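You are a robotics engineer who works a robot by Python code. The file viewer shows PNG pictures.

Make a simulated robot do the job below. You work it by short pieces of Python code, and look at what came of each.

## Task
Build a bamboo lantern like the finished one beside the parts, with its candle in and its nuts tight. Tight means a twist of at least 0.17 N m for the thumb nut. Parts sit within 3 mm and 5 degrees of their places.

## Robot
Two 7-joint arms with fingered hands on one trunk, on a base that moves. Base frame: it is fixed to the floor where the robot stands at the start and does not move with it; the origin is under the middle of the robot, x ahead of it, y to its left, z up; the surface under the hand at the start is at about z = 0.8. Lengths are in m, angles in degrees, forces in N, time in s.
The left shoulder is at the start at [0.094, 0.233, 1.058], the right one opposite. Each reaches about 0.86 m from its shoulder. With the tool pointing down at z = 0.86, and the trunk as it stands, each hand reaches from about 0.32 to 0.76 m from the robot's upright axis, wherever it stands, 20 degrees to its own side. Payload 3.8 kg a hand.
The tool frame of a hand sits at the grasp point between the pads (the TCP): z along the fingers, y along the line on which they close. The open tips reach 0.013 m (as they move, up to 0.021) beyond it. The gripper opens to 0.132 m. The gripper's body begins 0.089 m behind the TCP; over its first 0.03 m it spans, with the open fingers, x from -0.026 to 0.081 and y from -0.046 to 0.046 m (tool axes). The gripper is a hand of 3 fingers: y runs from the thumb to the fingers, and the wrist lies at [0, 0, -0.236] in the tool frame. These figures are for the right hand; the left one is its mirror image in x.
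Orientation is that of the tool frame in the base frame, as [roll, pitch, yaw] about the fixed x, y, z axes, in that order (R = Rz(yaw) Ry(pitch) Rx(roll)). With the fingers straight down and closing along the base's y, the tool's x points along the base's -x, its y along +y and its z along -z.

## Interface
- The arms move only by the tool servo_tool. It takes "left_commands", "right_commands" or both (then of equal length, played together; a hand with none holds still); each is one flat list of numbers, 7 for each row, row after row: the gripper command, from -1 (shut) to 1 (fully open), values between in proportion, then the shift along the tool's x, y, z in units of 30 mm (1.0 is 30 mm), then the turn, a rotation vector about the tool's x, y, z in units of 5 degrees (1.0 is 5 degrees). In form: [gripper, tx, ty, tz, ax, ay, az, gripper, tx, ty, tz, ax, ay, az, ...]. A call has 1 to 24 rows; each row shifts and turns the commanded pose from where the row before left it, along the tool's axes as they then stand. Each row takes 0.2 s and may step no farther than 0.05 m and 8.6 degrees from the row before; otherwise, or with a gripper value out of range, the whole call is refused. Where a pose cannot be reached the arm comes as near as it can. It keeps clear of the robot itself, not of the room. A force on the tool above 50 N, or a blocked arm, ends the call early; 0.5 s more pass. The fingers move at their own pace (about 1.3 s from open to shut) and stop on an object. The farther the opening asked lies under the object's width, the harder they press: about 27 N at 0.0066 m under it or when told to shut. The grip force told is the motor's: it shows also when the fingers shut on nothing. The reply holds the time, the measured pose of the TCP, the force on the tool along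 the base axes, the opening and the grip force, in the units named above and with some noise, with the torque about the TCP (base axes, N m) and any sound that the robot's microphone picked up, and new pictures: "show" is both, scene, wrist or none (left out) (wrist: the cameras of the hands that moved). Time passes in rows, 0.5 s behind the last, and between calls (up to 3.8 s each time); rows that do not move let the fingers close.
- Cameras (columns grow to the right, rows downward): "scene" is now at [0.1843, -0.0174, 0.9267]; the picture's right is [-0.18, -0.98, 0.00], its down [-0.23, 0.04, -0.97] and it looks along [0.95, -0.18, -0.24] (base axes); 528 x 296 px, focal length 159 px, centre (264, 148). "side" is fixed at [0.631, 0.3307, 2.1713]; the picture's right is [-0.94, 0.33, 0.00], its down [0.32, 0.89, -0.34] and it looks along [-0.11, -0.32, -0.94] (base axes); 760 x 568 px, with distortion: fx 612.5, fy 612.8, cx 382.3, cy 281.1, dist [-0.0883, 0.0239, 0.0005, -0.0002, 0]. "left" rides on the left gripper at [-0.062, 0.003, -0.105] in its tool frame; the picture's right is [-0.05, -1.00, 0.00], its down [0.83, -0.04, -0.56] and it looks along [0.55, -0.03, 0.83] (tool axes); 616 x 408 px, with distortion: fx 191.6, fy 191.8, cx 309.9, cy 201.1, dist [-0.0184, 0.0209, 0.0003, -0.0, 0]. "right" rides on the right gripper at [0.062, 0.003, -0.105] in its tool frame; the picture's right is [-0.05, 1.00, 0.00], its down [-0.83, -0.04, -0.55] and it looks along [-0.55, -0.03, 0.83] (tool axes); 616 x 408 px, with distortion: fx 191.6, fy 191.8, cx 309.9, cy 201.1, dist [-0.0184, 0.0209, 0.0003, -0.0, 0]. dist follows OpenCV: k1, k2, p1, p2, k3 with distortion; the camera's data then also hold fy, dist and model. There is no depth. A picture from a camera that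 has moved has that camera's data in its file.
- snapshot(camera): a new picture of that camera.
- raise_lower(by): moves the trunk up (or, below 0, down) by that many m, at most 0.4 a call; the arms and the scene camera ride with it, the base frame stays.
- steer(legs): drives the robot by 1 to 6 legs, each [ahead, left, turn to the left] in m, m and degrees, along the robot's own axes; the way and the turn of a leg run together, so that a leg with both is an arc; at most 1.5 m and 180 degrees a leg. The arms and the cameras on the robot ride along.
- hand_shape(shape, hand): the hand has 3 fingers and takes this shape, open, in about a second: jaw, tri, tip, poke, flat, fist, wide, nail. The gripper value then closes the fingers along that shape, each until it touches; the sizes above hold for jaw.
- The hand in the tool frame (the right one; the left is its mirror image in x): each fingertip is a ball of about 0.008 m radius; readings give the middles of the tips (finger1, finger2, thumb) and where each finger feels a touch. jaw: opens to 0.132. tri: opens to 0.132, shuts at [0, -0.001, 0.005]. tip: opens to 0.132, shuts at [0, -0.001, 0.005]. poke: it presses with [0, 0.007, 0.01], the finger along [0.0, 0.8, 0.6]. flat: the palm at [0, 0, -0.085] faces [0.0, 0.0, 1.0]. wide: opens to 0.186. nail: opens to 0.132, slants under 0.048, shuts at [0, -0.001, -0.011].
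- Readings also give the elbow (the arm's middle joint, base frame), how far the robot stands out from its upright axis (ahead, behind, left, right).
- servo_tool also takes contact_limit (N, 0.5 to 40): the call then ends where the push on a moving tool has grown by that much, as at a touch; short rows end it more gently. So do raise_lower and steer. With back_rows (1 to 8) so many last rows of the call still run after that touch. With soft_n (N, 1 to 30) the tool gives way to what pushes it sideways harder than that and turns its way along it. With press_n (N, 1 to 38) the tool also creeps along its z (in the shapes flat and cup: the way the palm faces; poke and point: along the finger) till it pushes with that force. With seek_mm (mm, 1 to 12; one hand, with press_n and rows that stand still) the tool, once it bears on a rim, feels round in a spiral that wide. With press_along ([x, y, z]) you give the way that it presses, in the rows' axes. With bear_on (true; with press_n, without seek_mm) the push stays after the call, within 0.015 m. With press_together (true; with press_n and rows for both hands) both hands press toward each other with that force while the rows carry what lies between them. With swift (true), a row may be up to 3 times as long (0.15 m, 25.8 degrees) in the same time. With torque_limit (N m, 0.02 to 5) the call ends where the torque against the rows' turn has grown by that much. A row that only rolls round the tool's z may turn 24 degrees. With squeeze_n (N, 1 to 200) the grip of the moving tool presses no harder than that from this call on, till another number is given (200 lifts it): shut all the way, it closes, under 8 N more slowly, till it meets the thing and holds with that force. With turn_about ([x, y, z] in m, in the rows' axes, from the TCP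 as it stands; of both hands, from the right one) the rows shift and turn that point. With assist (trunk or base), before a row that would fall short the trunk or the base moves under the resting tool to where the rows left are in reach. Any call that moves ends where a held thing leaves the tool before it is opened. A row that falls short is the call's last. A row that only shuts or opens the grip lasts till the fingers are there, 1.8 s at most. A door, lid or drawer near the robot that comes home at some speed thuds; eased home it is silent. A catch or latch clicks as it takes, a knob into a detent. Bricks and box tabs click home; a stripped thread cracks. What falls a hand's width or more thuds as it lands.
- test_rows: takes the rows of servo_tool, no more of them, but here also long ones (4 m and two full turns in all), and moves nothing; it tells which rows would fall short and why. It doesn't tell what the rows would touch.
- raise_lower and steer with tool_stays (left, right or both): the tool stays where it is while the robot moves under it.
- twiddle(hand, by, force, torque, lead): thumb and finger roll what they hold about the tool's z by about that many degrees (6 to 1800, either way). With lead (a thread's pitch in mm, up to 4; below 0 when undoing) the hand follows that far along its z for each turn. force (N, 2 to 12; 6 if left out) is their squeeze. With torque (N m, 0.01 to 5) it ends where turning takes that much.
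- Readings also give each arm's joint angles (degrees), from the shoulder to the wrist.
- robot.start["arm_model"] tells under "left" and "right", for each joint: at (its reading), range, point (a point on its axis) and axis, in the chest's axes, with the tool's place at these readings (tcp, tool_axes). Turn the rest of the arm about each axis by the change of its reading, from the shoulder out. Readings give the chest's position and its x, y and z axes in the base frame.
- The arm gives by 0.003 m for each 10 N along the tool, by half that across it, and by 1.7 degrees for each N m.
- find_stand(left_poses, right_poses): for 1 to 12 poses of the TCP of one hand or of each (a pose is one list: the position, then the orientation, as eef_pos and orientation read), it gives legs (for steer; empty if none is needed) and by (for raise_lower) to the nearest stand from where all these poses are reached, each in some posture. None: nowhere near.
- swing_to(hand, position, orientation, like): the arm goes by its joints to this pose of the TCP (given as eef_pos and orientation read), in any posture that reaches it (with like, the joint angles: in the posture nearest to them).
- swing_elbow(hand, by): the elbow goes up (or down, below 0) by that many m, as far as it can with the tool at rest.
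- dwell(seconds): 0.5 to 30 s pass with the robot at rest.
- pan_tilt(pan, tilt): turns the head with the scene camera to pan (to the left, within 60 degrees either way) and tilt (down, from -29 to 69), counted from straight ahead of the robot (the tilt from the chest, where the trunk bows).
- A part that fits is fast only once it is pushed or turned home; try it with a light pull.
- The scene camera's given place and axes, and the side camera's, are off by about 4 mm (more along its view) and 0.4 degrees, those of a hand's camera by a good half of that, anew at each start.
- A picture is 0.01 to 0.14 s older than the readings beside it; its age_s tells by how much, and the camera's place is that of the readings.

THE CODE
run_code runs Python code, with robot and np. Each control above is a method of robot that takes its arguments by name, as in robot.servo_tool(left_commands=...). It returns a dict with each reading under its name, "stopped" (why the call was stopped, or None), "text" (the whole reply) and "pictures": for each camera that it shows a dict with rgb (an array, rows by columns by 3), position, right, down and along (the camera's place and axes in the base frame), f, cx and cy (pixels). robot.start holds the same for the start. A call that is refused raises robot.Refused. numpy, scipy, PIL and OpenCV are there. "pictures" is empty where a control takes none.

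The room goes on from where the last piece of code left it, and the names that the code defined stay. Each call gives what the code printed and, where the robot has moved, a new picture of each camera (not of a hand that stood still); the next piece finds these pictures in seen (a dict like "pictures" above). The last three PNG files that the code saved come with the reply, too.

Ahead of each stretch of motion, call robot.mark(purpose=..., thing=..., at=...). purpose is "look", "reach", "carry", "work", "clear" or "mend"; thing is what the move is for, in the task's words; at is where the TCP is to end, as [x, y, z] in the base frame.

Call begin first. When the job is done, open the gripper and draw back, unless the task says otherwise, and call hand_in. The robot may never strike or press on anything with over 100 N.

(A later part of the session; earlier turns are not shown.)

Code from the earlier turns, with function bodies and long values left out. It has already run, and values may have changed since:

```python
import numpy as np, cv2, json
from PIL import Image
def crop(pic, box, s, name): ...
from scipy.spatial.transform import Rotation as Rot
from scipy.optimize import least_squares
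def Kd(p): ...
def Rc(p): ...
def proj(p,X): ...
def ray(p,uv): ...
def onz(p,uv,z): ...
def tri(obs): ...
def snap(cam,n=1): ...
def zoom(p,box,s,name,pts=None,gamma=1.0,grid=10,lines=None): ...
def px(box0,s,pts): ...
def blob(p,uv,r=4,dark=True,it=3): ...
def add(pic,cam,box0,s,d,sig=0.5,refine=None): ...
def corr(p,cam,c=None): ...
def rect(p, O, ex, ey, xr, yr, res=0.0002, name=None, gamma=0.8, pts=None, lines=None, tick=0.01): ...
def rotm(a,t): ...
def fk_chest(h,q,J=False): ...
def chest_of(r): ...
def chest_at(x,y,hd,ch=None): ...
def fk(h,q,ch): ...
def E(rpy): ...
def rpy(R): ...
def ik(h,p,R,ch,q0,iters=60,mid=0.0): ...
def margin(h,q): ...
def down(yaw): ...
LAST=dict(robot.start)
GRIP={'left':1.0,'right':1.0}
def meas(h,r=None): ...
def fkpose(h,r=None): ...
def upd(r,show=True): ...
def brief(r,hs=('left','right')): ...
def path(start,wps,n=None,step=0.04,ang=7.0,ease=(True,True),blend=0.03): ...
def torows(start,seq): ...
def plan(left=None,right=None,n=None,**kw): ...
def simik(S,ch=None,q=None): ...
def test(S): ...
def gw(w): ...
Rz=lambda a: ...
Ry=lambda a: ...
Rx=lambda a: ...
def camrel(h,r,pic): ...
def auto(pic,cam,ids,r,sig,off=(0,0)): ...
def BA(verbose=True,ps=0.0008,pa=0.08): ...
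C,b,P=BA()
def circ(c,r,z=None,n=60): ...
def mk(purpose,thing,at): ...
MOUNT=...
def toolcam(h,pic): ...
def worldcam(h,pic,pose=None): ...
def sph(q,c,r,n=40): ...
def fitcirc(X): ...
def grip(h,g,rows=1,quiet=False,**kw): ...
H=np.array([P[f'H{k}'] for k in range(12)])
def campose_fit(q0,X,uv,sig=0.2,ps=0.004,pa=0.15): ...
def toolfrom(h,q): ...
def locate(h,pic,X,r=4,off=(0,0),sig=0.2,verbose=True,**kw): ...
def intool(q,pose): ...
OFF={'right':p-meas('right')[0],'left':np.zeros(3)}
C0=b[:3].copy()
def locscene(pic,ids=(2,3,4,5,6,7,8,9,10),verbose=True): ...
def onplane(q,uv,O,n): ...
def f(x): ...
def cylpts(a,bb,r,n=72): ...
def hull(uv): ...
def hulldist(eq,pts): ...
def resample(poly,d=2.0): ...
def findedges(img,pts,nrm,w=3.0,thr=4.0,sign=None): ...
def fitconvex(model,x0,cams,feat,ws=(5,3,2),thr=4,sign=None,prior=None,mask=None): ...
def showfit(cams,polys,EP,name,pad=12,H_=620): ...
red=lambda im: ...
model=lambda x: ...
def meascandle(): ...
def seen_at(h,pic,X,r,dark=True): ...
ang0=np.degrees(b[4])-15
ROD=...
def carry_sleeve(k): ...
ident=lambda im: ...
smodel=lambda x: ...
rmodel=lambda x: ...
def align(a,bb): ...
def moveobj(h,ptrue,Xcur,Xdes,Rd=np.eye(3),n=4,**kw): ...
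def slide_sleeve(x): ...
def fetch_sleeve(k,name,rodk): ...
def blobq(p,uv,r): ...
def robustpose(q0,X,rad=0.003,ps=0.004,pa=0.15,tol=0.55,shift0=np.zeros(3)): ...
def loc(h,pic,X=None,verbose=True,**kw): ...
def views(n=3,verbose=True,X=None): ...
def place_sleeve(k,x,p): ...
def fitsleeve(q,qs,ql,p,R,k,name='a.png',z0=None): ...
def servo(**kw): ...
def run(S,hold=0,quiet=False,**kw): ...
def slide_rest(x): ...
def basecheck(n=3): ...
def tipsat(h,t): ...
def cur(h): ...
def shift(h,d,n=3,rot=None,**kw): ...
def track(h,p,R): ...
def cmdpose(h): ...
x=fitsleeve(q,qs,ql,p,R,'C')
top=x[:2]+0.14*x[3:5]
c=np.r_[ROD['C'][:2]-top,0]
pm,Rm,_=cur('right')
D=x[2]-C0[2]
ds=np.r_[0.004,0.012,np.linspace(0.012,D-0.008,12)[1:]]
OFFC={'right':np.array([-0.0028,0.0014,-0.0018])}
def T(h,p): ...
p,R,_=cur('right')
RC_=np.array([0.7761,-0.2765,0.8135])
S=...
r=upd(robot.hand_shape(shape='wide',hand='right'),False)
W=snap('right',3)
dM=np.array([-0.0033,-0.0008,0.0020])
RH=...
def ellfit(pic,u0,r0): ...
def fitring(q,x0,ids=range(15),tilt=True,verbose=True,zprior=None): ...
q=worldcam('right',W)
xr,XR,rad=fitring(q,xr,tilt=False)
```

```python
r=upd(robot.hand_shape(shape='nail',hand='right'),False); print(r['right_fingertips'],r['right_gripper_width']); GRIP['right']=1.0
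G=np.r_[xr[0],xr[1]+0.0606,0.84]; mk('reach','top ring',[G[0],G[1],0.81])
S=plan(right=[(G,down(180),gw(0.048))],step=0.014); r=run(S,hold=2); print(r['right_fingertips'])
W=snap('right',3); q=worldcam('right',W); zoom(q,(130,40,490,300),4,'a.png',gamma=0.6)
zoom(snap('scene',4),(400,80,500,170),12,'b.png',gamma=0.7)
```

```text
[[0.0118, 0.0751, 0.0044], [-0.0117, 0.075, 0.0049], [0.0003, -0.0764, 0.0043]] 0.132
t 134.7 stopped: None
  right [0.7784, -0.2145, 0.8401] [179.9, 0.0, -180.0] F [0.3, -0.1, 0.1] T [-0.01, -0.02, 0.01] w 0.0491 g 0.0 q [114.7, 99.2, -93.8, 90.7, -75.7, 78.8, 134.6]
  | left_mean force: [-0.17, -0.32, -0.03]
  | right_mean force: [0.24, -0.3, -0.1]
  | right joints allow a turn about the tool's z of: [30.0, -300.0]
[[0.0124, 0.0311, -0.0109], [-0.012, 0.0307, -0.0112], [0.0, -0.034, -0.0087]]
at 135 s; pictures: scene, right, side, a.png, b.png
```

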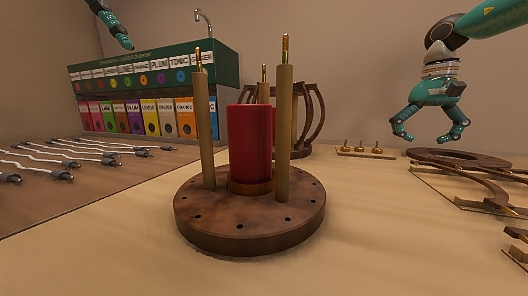

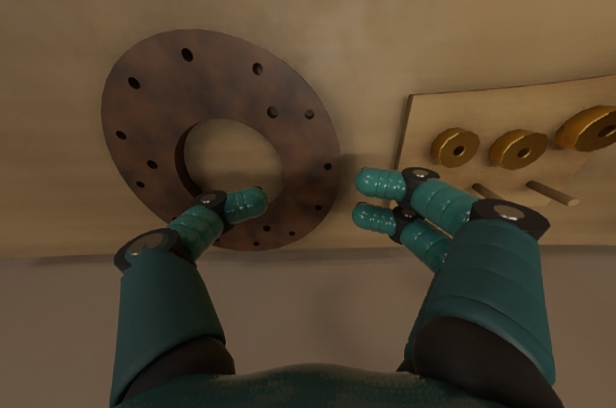

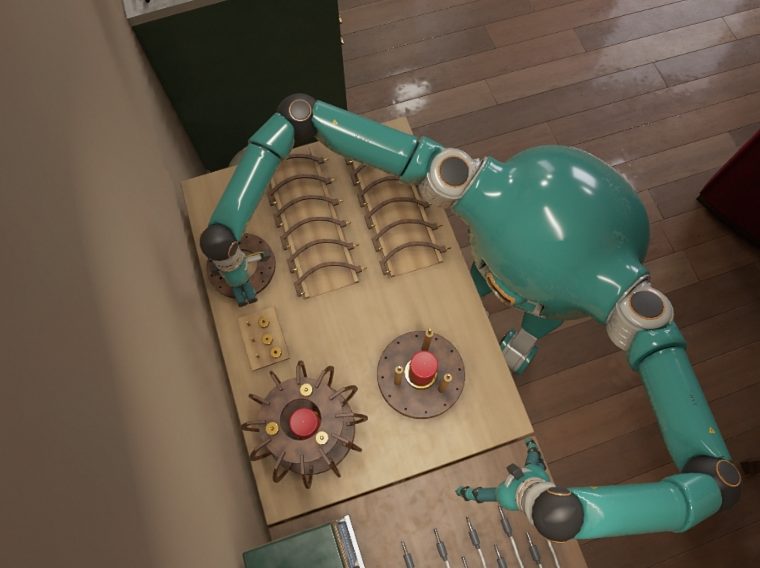

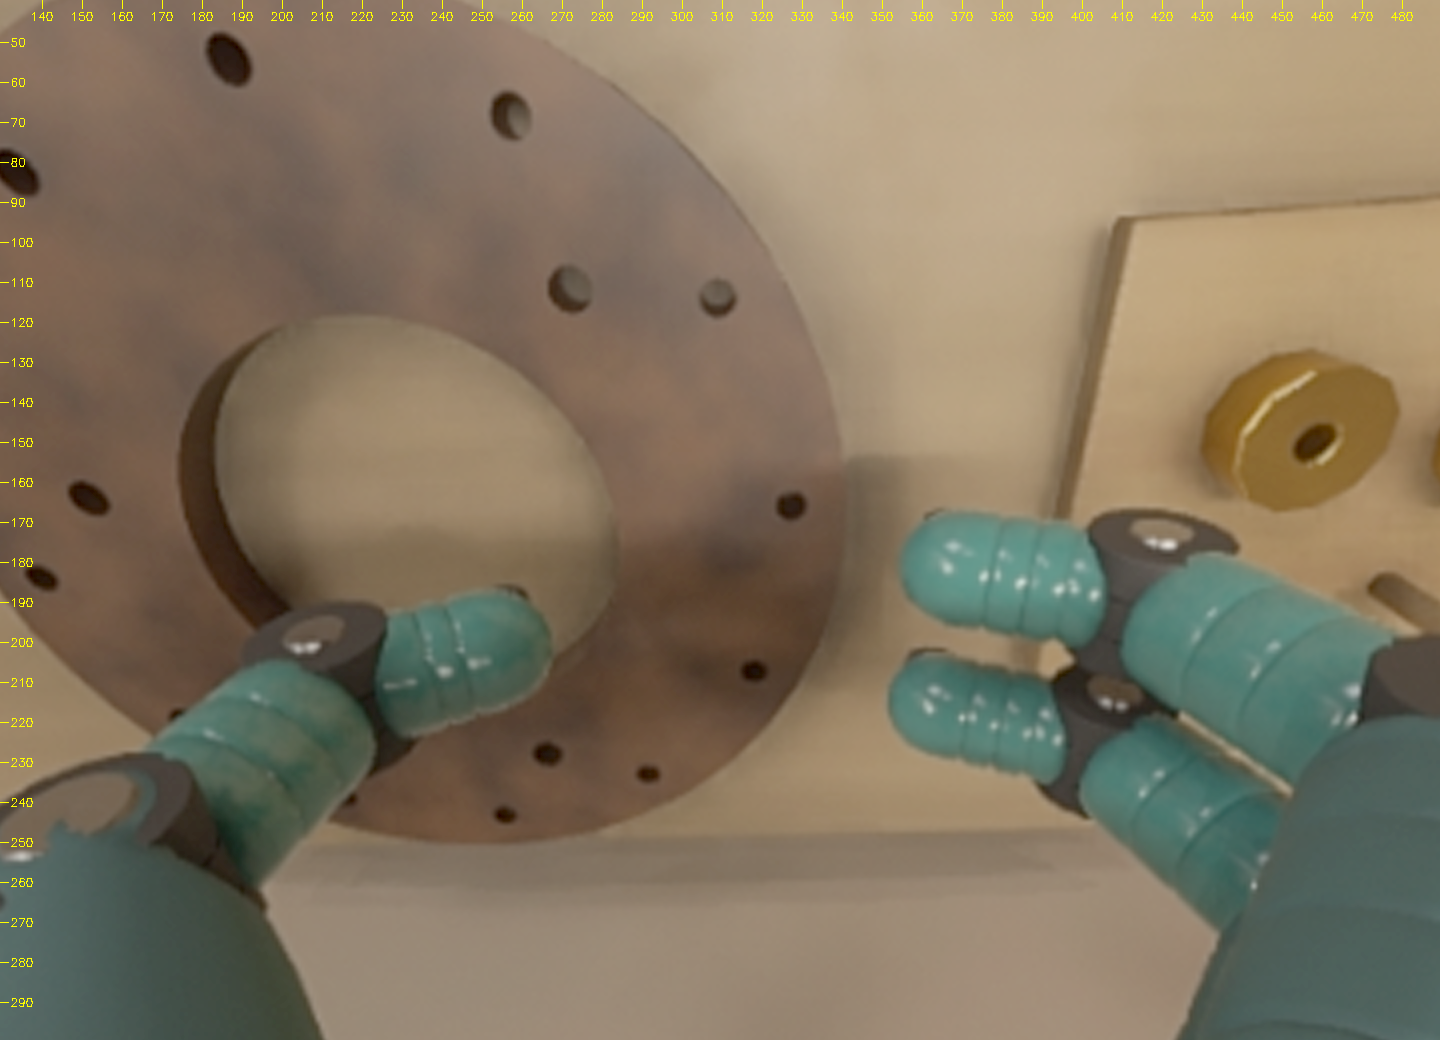

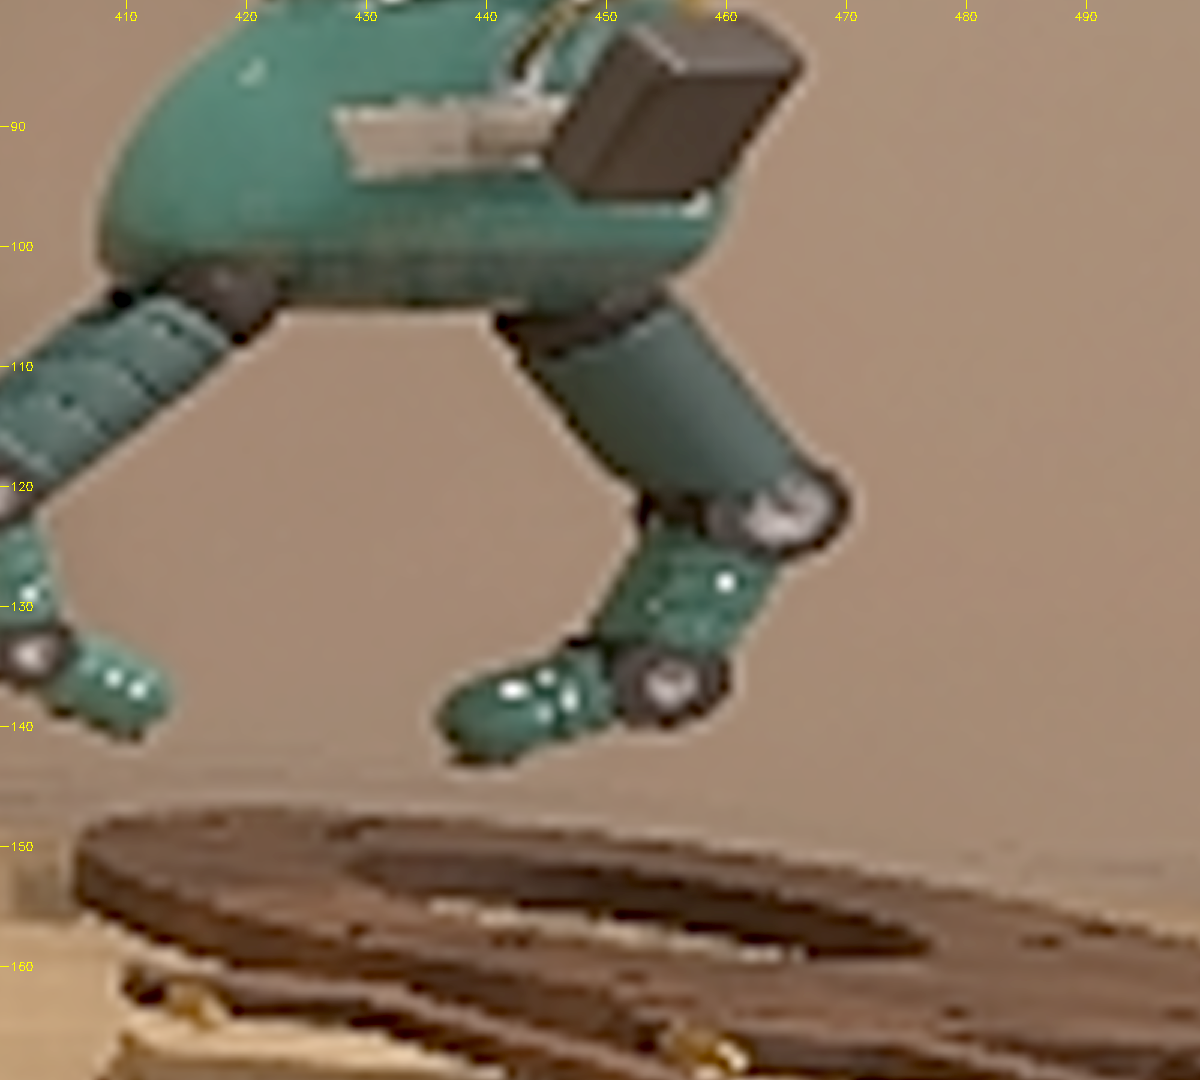

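```python
xr2,XR,rad=fitring(q,xr,[0,1,2,3,4,5,6,7,8,12,13,14],tilt=False)
pm,Rm=meas('right'); rel=xr2[:3]-pm; print('ring centre from TCP',rel)
pc,Rcm,_=cur('right')
tgt=pc+rel+[0,0.0606+0.0015,-0.010+0.008-0.010]
Rg=down(180)@Rx(2.0)
r=run(plan(right=[(tgt+[0,0,0.016],Rg)],step=0.012),hold=1)
W=snap('right',2); q=worldcam('right',W); xr2,XR,rad=fitring(q,xr,[0,1,2,3,4,5,6,7,8,12,13,14],tilt=False)
pm,Rm=meas('right'); tips=pm+np.array(LAST['right_fingertips'])@Rm.T; print('tip radii',np.linalg.norm(tips[:,:2]-xr2[:2],axis=1),'tip z over ring top',tips[:,2]-xr2[2])
```

```text
ring [ 0.7783 -0.275   0.8133] yaw 17.86 tilt [-0. -0.] res [0.   0.06 0.05 0.14 0.2  0.02 0.05 0.08 0.07 0.07 0.19 0.08]
ring centre from TCP [-0.0001 -0.0605 -0.0268]
t 136.2 stopped: None
  right [0.7786, -0.2129, 0.8188] [-178.3, 0.0, 179.9] F [-0.1, 0.2, -0.2] T [0.02, -0.04, 0.01] w 0.0489 g 0.1 q [112.6, 97.4, -94.5, 91.0, -77.6, 76.8, 136.3]
  | right joints allow a turn about the tool's z of: [30.0, -310.0]
  ring [ 0.7786 -0.2752  0.8141] yaw 17.8 tilt [-0. -0.] res [0.15 0.04 0.06 0.25 0.08 0.05 0.09 0.02 0.06 0.17 0.21 0.12]
tip radii [0.0945 0.0948 0.0298] tip z over ring top [0.0147 0.0151 0.0178]
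at 136 s; pictures: scene, right, side
```

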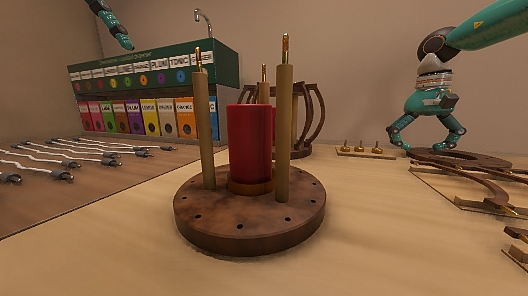

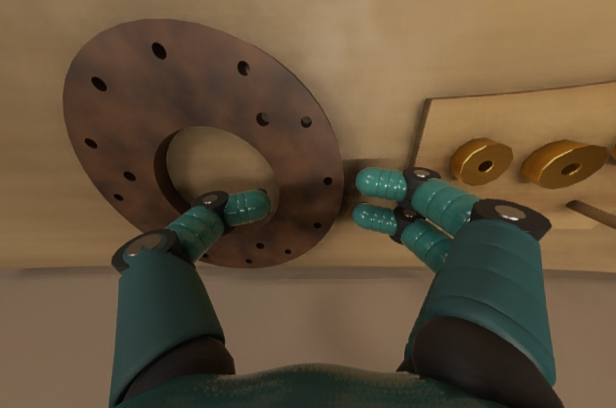

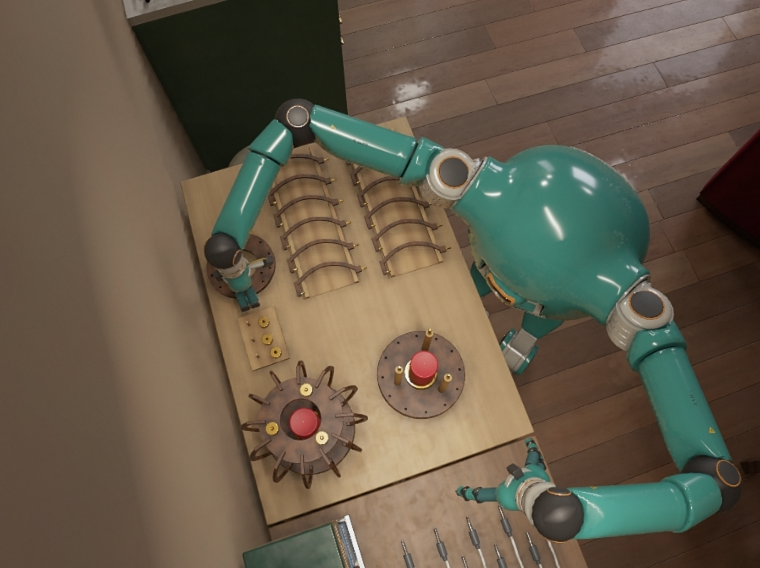

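```python
print(LAST['right_fingertips'])
pc,Rcm,_=cur('right'); g=GRIP['right']
r=run(plan(right=[(pc+[0,-0.0008,-0.0145],down(180)@Rx(0.6))],step=0.008),contact_limit=4)
r=upd(servo(right_commands=[g,0,0,0,0,0,0]*4,press_n=4),False); brief(r,['right']); print(r['right_fingertips'])
zoom(snap('scene',4),(385,100,485,175),12,'b.png',gamma=0.7)
```

```text
[[0.0124, 0.0311, -0.0109], [-0.0127, 0.0314, -0.0113], [0.0004, -0.0328, -0.0121]]
t 137.3 stopped: None
  right [0.7771, -0.2129, 0.804] [-179.2, 0.2, -179.9] F [-0.9, 0.4, 0.2] T [0.02, -0.03, 0.03] w 0.0489 g 0.1 q [110.8, 97.5, -94.9, 91.4, -77.4, 73.8, 136.0]
  | right joints allow a turn about the tool's z of: [30.0, -300.0]
t 138.3 stopped: None
  right [0.777, -0.212, 0.7989] [-179.2, 0.3, -179.9] F [-0.3, 0.7, 1.8] T [0.0, 0.02, -0.03] w 0.0489 g 0.0 q [110.1, 97.2, -95.0, 91.4, -77.5, 72.9, 136.1]
  | left_mean force: [0.13, 0.11, 0.22]
  | right_mean force: [0.17, 0.23, 0.24]
  | right_touch: [[0.0131, 0.0285, -0.0031], [-0.0086, 0.0279, -0.0026], -]
  | right joints allow a turn about the tool's z of: [30.0, -300.0]
[[0.0124, 0.0311, -0.0109], [-0.0127, 0.0314, -0.0113], [0.0004, -0.0328, -0.0121]]
at 138 s; pictures: scene, right, side, b.png
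```

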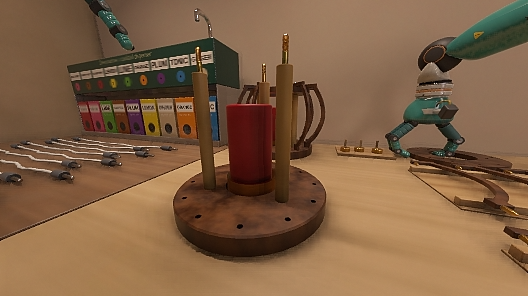

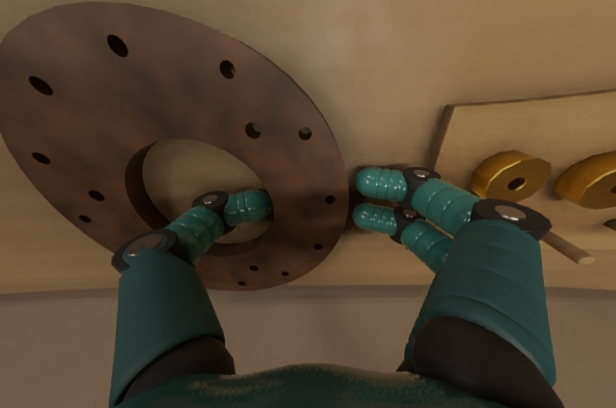

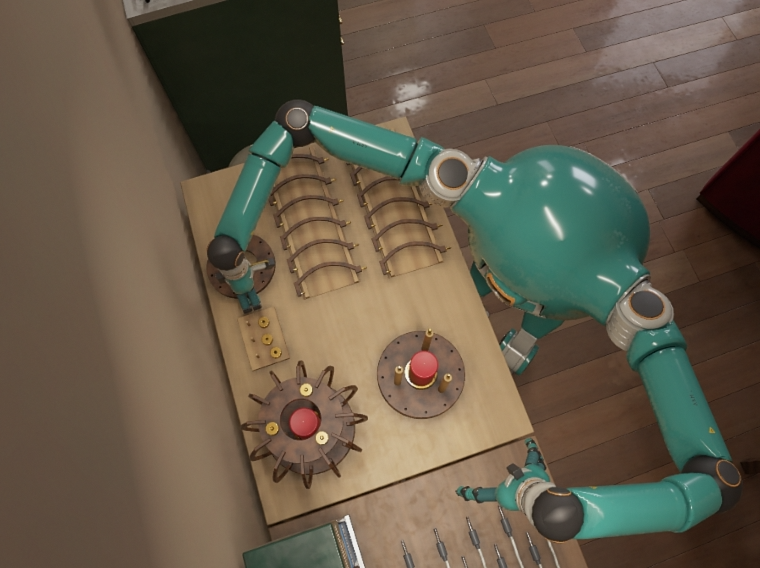

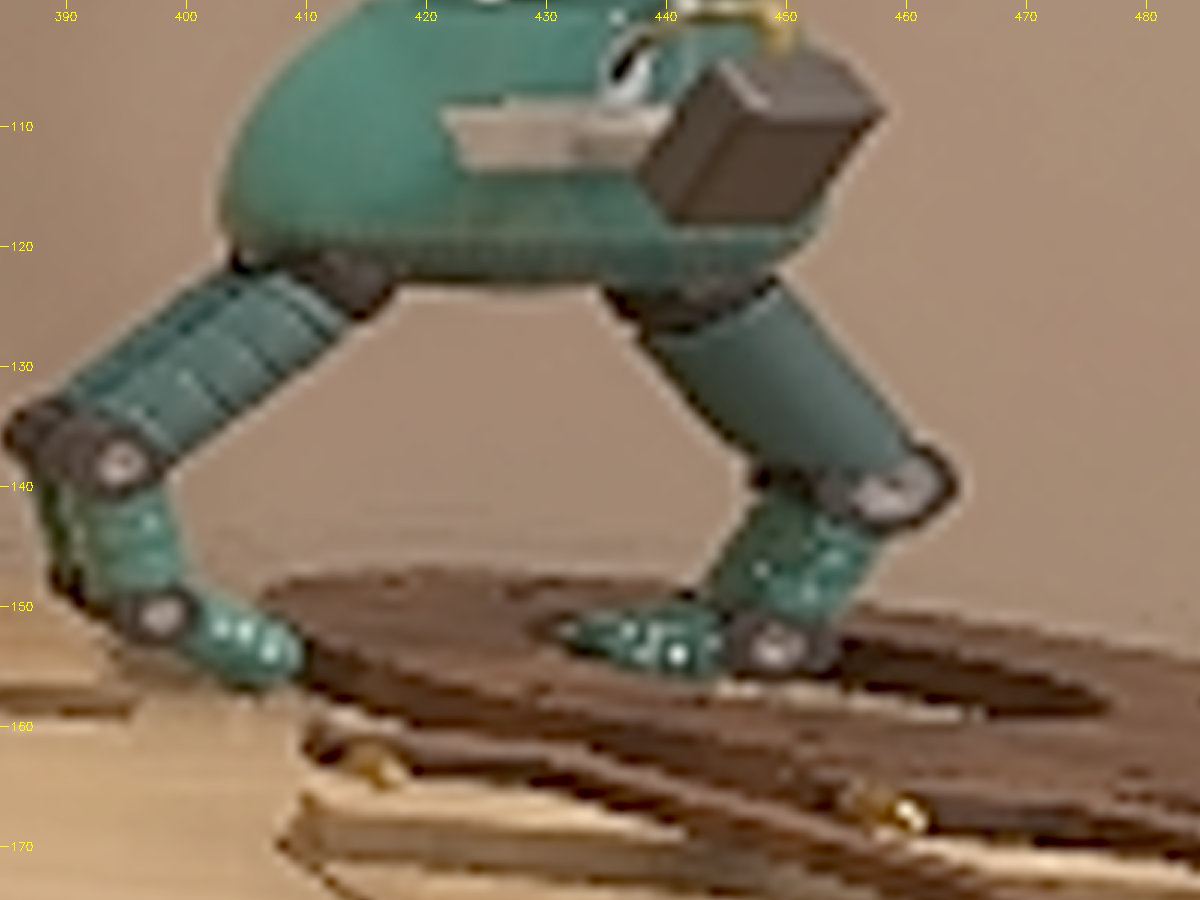

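```python
r=upd(servo(right_commands=[g,0,0,0,-0.1,0,0]*3+[g,0,0,0,0,0,0]*2,press_n=5),False); brief(r,['right']); print(r['right_fingertips'])
if '-]' not in [l for l in r['text'].split('\n') if 'right_touch' in l][0].replace(' ','')[-3:]:
    r=upd(servo(right_commands=[-1,0,0,0,0,0,0]*3,press_n=4,squeeze_n=18),False); GRIP['right']=-1; brief(r,['right']); print(r['right_fingertips'])
```

```text
t 139.8 stopped: None
  right [0.777, -0.2119, 0.7986] [179.2, 0.0, -179.9] F [-1.7, 0.3, 4.1] T [0.01, -0.04, 0.02] w 0.0483 g 0.0 q [109.5, 97.8, -94.8, 91.0, -75.9, 71.8, 134.6]
  | left_mean force: [0.29, -0.15, 0.11]
  | right_mean force: [-1.11, 0.64, 5.14]
  | right_touch: [[0.0112, 0.0281, -0.0024], [-0.0106, 0.0274, -0.0017], [-0.0003, -0.0302, -0.003]]
  | right joints allow a turn about the tool's z of: [30.0, -300.0]
[[0.0124, 0.0311, -0.0109], [-0.0127, 0.0314, -0.0113], [0.0005, -0.0323, -0.0127]]
t 140.8 stopped: None
  right [0.778, -0.2129, 0.7961] [179.3, 0.0, -179.9] F [0.9, -0.9, 1.4] T [-0.07, -0.02, 0.05] w 0.0366 g 18.8 q [109.5, 97.7, -94.8, 90.9, -76.0, 71.9, 134.6]
  | left_mean force: [-0.31, 0.14, -0.26]
  | right_mean force: [-0.01, -0.05, 3.6]
  | right_touch: [[0.0109, 0.0197, -0.011], [-0.0111, 0.0202, -0.012], [0.001, -0.022, -0.0089]]
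  | right joints allow a turn about the tool's z of: [30.0, -300.0]
[[0.0114, 0.0246, -0.0111], [-0.012, 0.0247, -0.0101], [-0.0004, -0.027, -0.0131]]
at 141 s; pictures: scene, right, side
```

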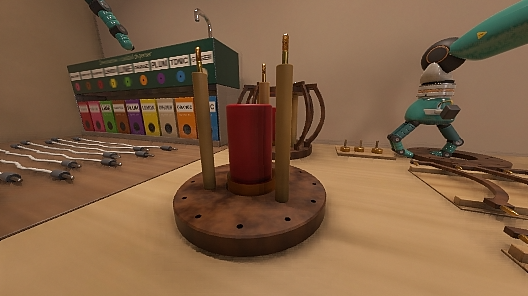

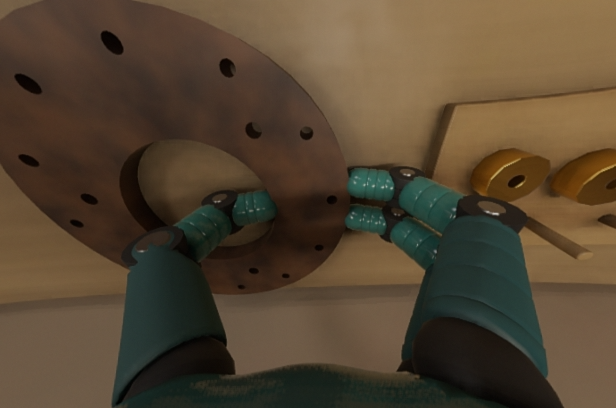

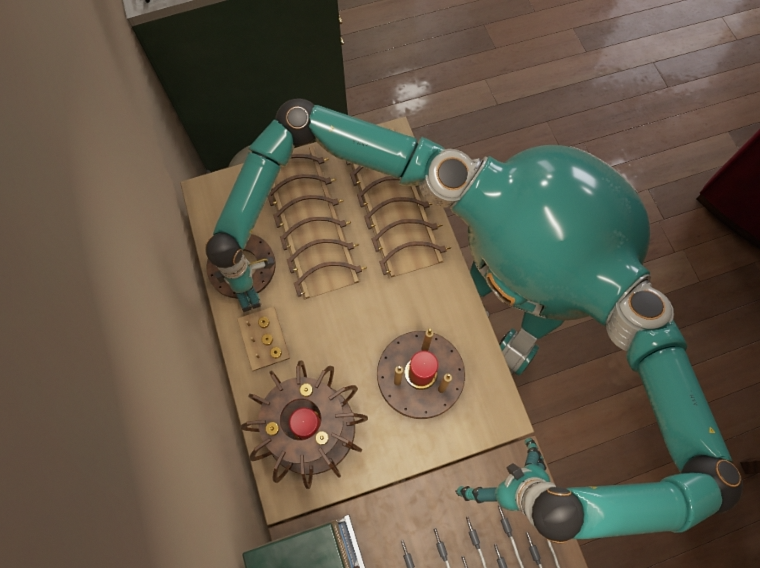

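```python
def ring_in_hand(x0,n=3,verbose=True):
    W=snap('right',n); q=toolcam('right',W)
    # work in a frame with z up: flip the tool frame about x
    F=np.diag([1.,-1,-1]); w=dict(q); w['position']=F@q['position']
    for k in ('right','down','along'): w[k]=F@q[k]
    x,X,rad=fitring(w,x0,verbose=verbose); return x,w,X
F=np.diag([1.,-1,-1])
pm,Rm=meas('right')
x0=np.r_[0.001,0.0615,0.016,np.radians(17.85-180),np.radians(3),0]
xh,w,X=ring_in_hand(x0); xh,w,X=ring_in_hand(xh)
zoom(w,(0,0,400,310),3.5,'a.png',proj(w,X),gamma=0.6)
```

```text
ring [-0.0005  0.0616  0.0175] yaw -162.11 tilt [0.78 0.07] res [0.21 0.12 0.12 0.08 0.13 0.04 0.   0.06 0.04 6.37 0.   0.19 0.16 0.21 0.11]
  ring [-0.0005  0.0616  0.0175] yaw -162.1 tilt [0.78 0.07] res [0.2  0.13 0.12 0.09 0.13 0.04 0.   0.08 0.01 6.03 0.   0.19 0.14 0.22 0.11]
at 141 s; pictures: a.png
```

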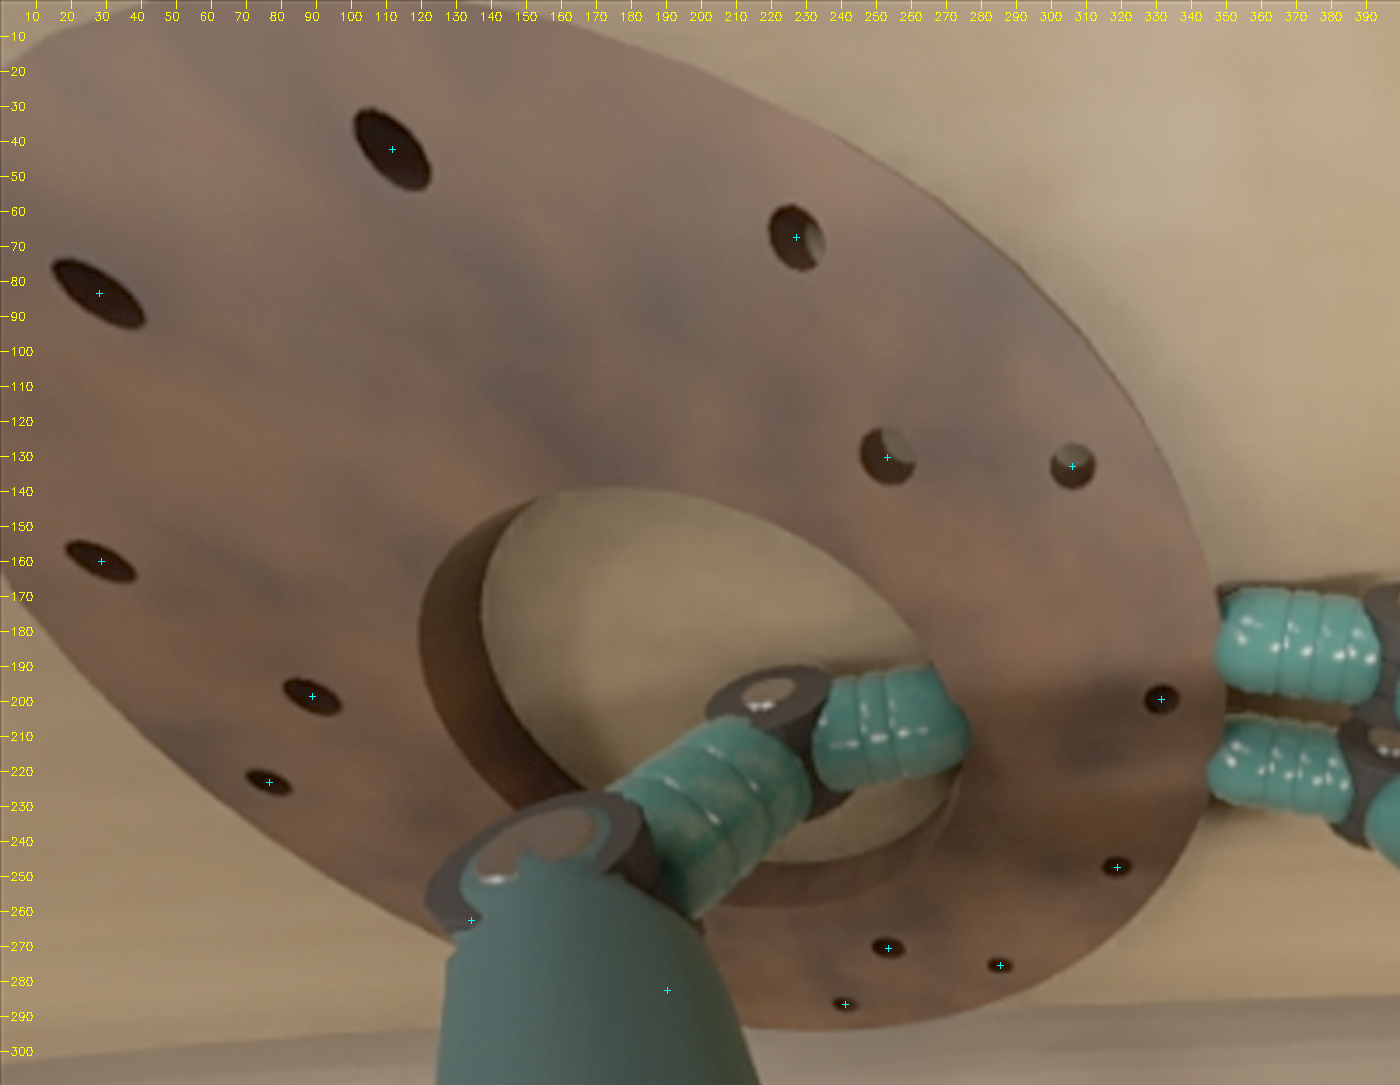

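```python
mk('carry','top ring',[0.406,0.10,0.957])
r=run(plan(right=[(cur('right')[0]+[0,0,0.024],None)],step=0.006),hold=1); print(r['right_fingertips'])
xh1,w,X=ring_in_hand(xh+[0,0,-0.001,0,-0.02,0]); xh1,w,X=ring_in_hand(xh1)
r=upd(robot.dwell(seconds=1.5),False)
xh2,w,X=ring_in_hand(xh1)
zoom(w,(0,0,400,310),3,'a.png',proj(w,X),gamma=0.6)
zoom(snap('scene',4),(385,90,528,175),9,'b.png',gamma=0.7)
```

```text
t 142.7 stopped: None
  right [0.777, -0.2136, 0.8198] [179.1, 0.0, -179.9] F [0.0, -0.1, -2.1] T [0.07, 0.0, 0.01] w 0.0341 g 18.1 q [111.2, 98.9, -93.0, 91.3, -75.7, 75.3, 134.7]
  | right_touch: [[0.0105, 0.019, -0.0102], [-0.0105, 0.0198, -0.011], [0.0001, -0.0207, -0.0122]]
  | right joints allow a turn about the tool's z of: [30.0, -300.0]
[[0.0114, 0.0246, -0.0111], [-0.012, 0.0247, -0.0101], [0.0001, -0.0269, -0.0119]]
  ring [-0.0002  0.0619  0.0151] yaw -162.41 tilt [-0.68  0.12] res [0.02 0.03 0.07 0.17 0.04 0.1  0.   0.03 0.06 0.   0.   0.19 0.17 0.04 0.03]
  ring [-0.0002  0.0619  0.0151] yaw -162.41 tilt [-0.68  0.11] res [0.02 0.02 0.06 0.17 0.03 0.1  0.   0.04 0.09 0.   0.   0.19 0.15 0.04 0.03]
  ring [-0.0002  0.0619  0.0151] yaw -162.41 tilt [-0.68  0.11] res [0.05 0.01 0.07 0.16 0.03 0.08 0.   0.04 0.07 0.   0.   0.19 0.18 0.05 0.03]
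at 144 s; pictures: scene, right, side, a.png, b.png
```

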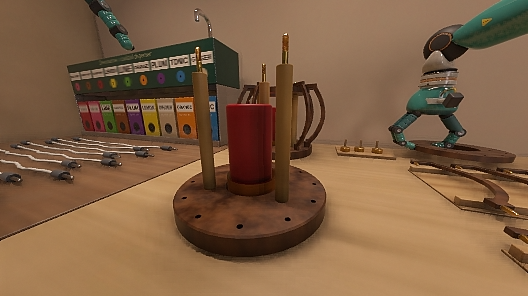

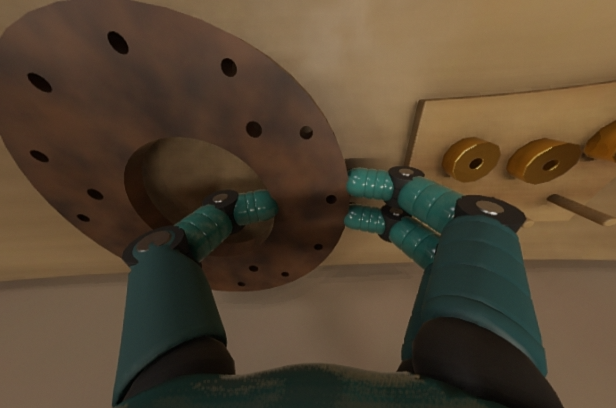

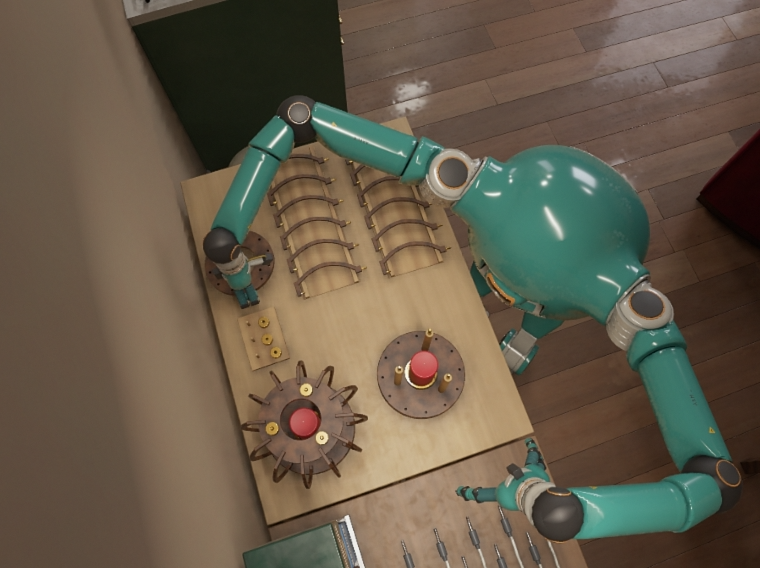

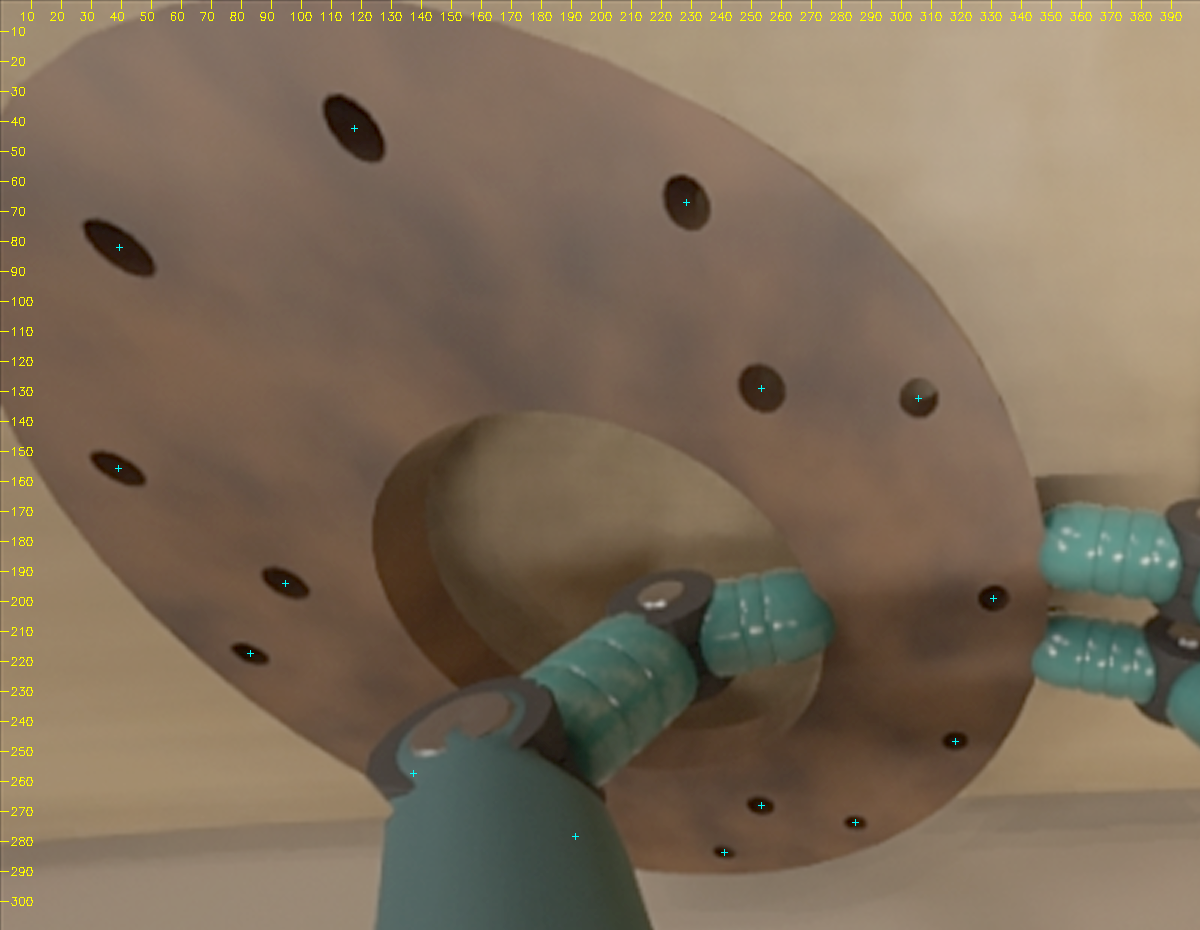

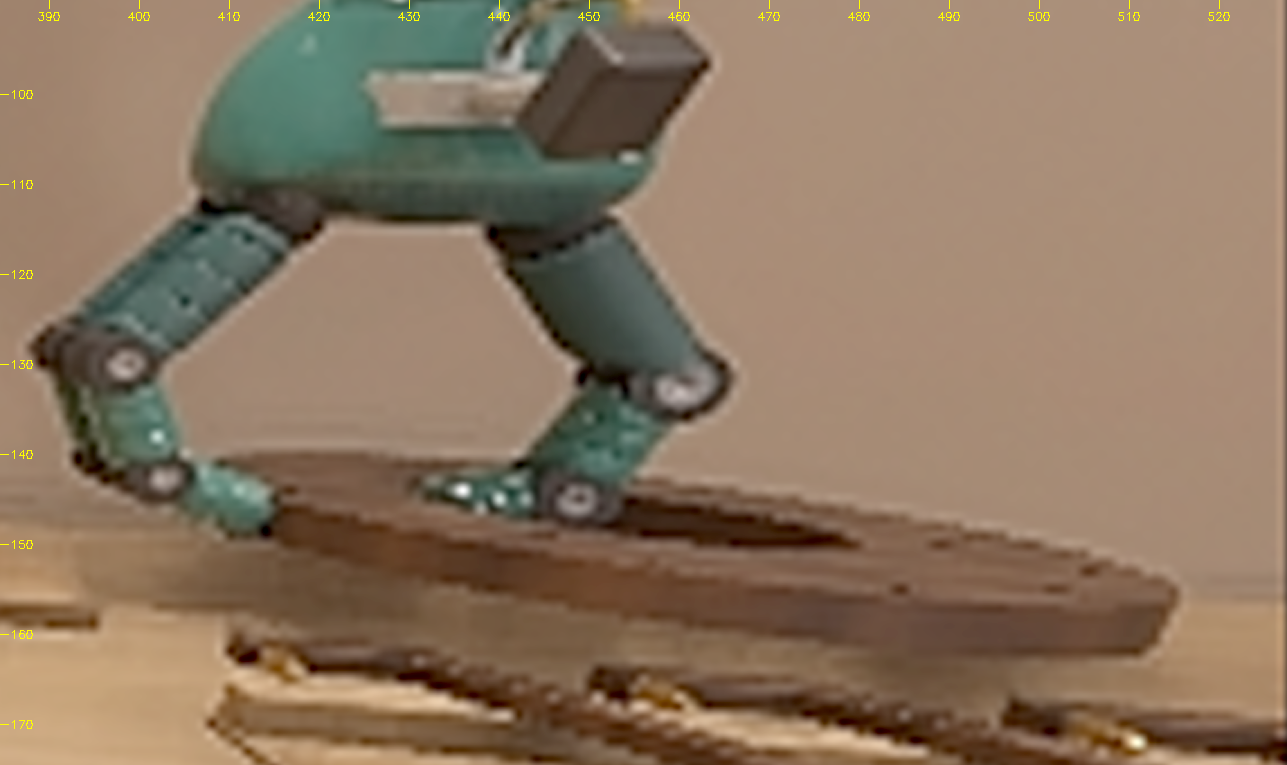

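```python
def ringT(x): return x[:3].copy(), Rot.from_rotvec([x[4],x[5],0]).as_matrix()@Rz(np.degrees(x[3]))
c_,R_=ringT(xh2); cT=F@c_; RTr=F@R_     # ring in tool
def tool_for_ring(c,yaw):
    Rw=Rz(yaw); Rt=Rw@RTr.T; return np.array(c)-Rt@cT, Rt
YAWR=ang0+120
wp=[]
for c,yw in (([0.745,-0.245,0.885],28),([0.60,-0.06,1.022],85),([C0[0]+0.01,C0[1]-0.012,1.03],YAWR),([C0[0],C0[1],1.0115],YAWR)):
    pt,Rt=tool_for_ring(c,yw); wp.append((T('right',pt),Rt,-1)); print(pt,rpy(Rt))
S=plan(right=wp,step=0.018,ang=4,blend=0.05); print(len(S['right'])); t=test(S); simik(S)
r=run(S,hold=2)
xh3,w,X=ring_in_hand(xh2)
```

```text
[ 0.7337 -0.1843  0.8691] [-179.3231   -0.11   -169.5914]
[ 0.5429 -0.0365  1.0061] [-179.3231   -0.11   -112.5914]
[0.4151 0.0873 1.0141] [-179.3231   -0.11    -76.3992]
[0.4051 0.0993 0.9956] [-179.3231   -0.11    -76.3992]
33
  test: every row is in reach
right fingertips at the last pose, as now bent (base frame): [[0.473, 0.003, 1.02], [0.477, 0.026, 1.02], [0.526, 0.006, 1.021]]
  sim right 33 rows; err 0.0 margin 16.8 q [143.  52. -74. 119. -59.  90. 116.] elbow [ 0.576 -0.144  1.219]
t 151.6 stopped: None
  right [0.4082, 0.0991, 0.9944] [-179.2, -0.3, -76.7] F [0.2, 0.7, -1.6] T [-0.06, 0.07, -0.02] w 0.0341 g 17.6 q [141.0, 51.4, -71.2, 119.5, -60.2, 92.0, 117.8]
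  | left_mean force: [-0.1, 0.25, 0.05]
  | right_mean force: [0.05, -0.12, -1.23]
  | right_touch: [[0.0102, 0.0198, -0.0099], [-0.0108, 0.0194, -0.0107], [0.0012, -0.0207, -0.0118]]
  | right joints allow a turn about the tool's z of: [70.0, -300.0]
  ring [-0.0001  0.0619  0.0151] yaw -162.58 tilt [-0.75  0.09] res [0.09 0.03 0.06 1.61 0.1  0.08 0.   0.25 0.08 0.   0.   0.06 0.14 0.06 0.06]
at 152 s; pictures: scene, right, side
```

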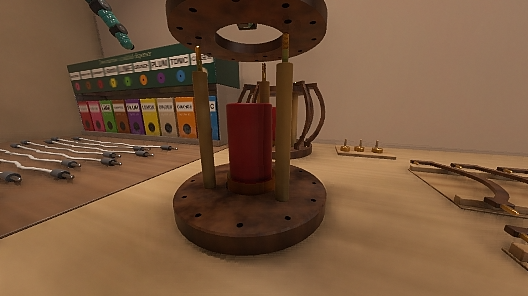

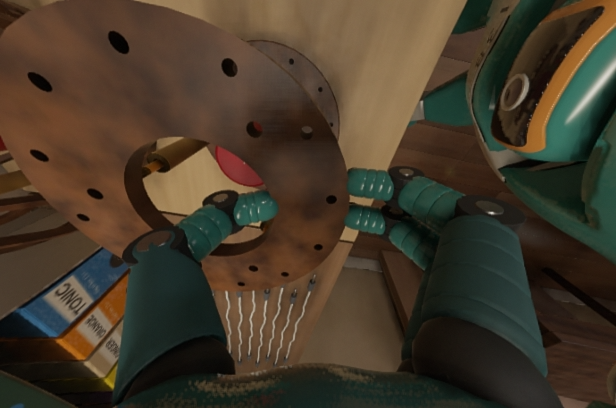

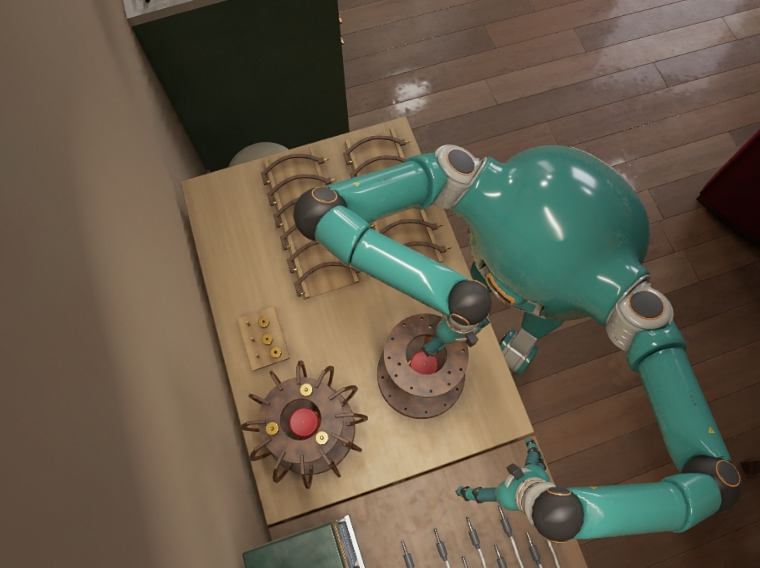

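```python
def holeobs(q,X,rad=0.003,cmin=0.15,sdmax=0.45):
    X=np.array(X); U=proj(q,X); dep=(X-q['position'])@q['along']; hgt,wid=q['rgb'].shape[:2]
    rs=np.clip(q['f']*rad/np.maximum(dep,0.02)*(1+0.35*np.linalg.norm(U-[q['cx'],q['cy']],axis=1)/q['f'])+1.0,2.2,14); K=[];UV=[]
    for i in range(len(X)):
        if dep[i]<0.02 or not(rs[i]<U[i,0]<wid-rs[i] and rs[i]<U[i,1]<hgt-rs[i]): continue
        u,c,sd=blobq(q,U[i],rs[i])
        if c>cmin and sd<sdmax and np.linalg.norm(u-U[i])<rs[i]+1:
            if rs[i]>5.5:
                u2,r2=ellfit(q,u,q['f']*rad/dep[i])
                if r2>0: u=u2
            K.append(i); UV.append(u)
    return np.array(K,int),np.array(UV).reshape(-1,2)
def sidecam(n=3):
    Sd=snap('side',n); q,K,e=robustpose(corr(Sd,'side'),H,ps=0.0005,pa=0.003); return q
def ringworld(xh,show=True):
    W=snap('right',3); Sc=snap('scene',3); WL=snap('left',3)
    qs,K,e=robustpose(corr(Sc,'scene'),H[2:11],ps=0.0007,pa=0.08); ql,pl,Rl=loc('left',WL,None,False); qd=sidecam()
    c_,R_=ringT(xh); cT=F@c_; RTr=F@R_
    pm,Rm=meas('right'); p0=pm+OFF['right']; x=np.zeros(6)
    pose=lambda x:(p0+x[:3],Rot.from_rotvec(x[3:]).as_matrix()@Rm)
    def pts(x,dz=0):
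        p,R=pose(x); return (RH+[0,0,dz])@(R@RTr).T+p+R@cT
    for it in range(3):
        ob=[(qs,-0.01)+holeobs(qs,pts(x,-0.01)),(ql,0)+holeobs(ql,pts(x)),(qd,0)+holeobs(qd,pts(x))]
        Kb,UVb=holeobs(worldcam('right',W,pose(x)),H[6:9])
        def f(x):
            r=[((proj(q,pts(x,dz)[K])-UV)/0.2).ravel() for q,dz,K,UV in ob if len(K)]
            if len(Kb): r.append(((proj(worldcam('right',W,pose(x)),H[6:9][Kb])-UVb)/0.2).ravel())
            return np.concatenate(r+[x[:3]/0.003,x[3:]/np.radians(0.1)])
        s=least_squares(f,x,x_scale=1e-3,loss='cauchy'); x=s.x
    p,R=pose(x); X=pts(x); c=p+R@cT; Rw=R@RTr
    print('n',[len(o[2]) for o in ob],len(Kb),'inl',(np.abs(s.fun)<2).mean().round(2),'centre-C0',((c-C0)*1e3).round(2),'rpy',rpy(Rw).round(2),'want yaw',round(YAWR,2))
    print(' holes-rods mm',((pts(x,-0.01)[12:]-np.array([ROD[k] for k in 'BCA']))*1e3).round(2).tolist())
    if show:
        ims=[zoom(qs,(155,0,340,90),5,None,proj(qs,np.r_[pts(x,-0.01),[ROD[k] for k in 'ABC']]),0.6,0),zoom(ql,(255,215,370,290),6,None,proj(ql,X),0.7,0)]
        Image.fromarray(np.hstack([i[:450] for i in ims])).save('a.png')
    return c,Rw,p,R
c,Rw,p,R=ringworld(xh3); track('right',p,R)
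```

```text
n [8, 7, 12] 2 inl 0.78 centre-C0 [  0.74  -1.26 187.07] rpy [  0.08   0.2  120.84] want yaw 121.19
 holes-rods mm [[1.04, -1.13, 11.05], [0.45, -1.14, 11.42], [0.75, -1.64, 11.28]]
  true-cmd mm [-1.34 -2.96 -0.81] [-0.18 -0.1  -0.18]
at 152 s; pictures: a.png
```

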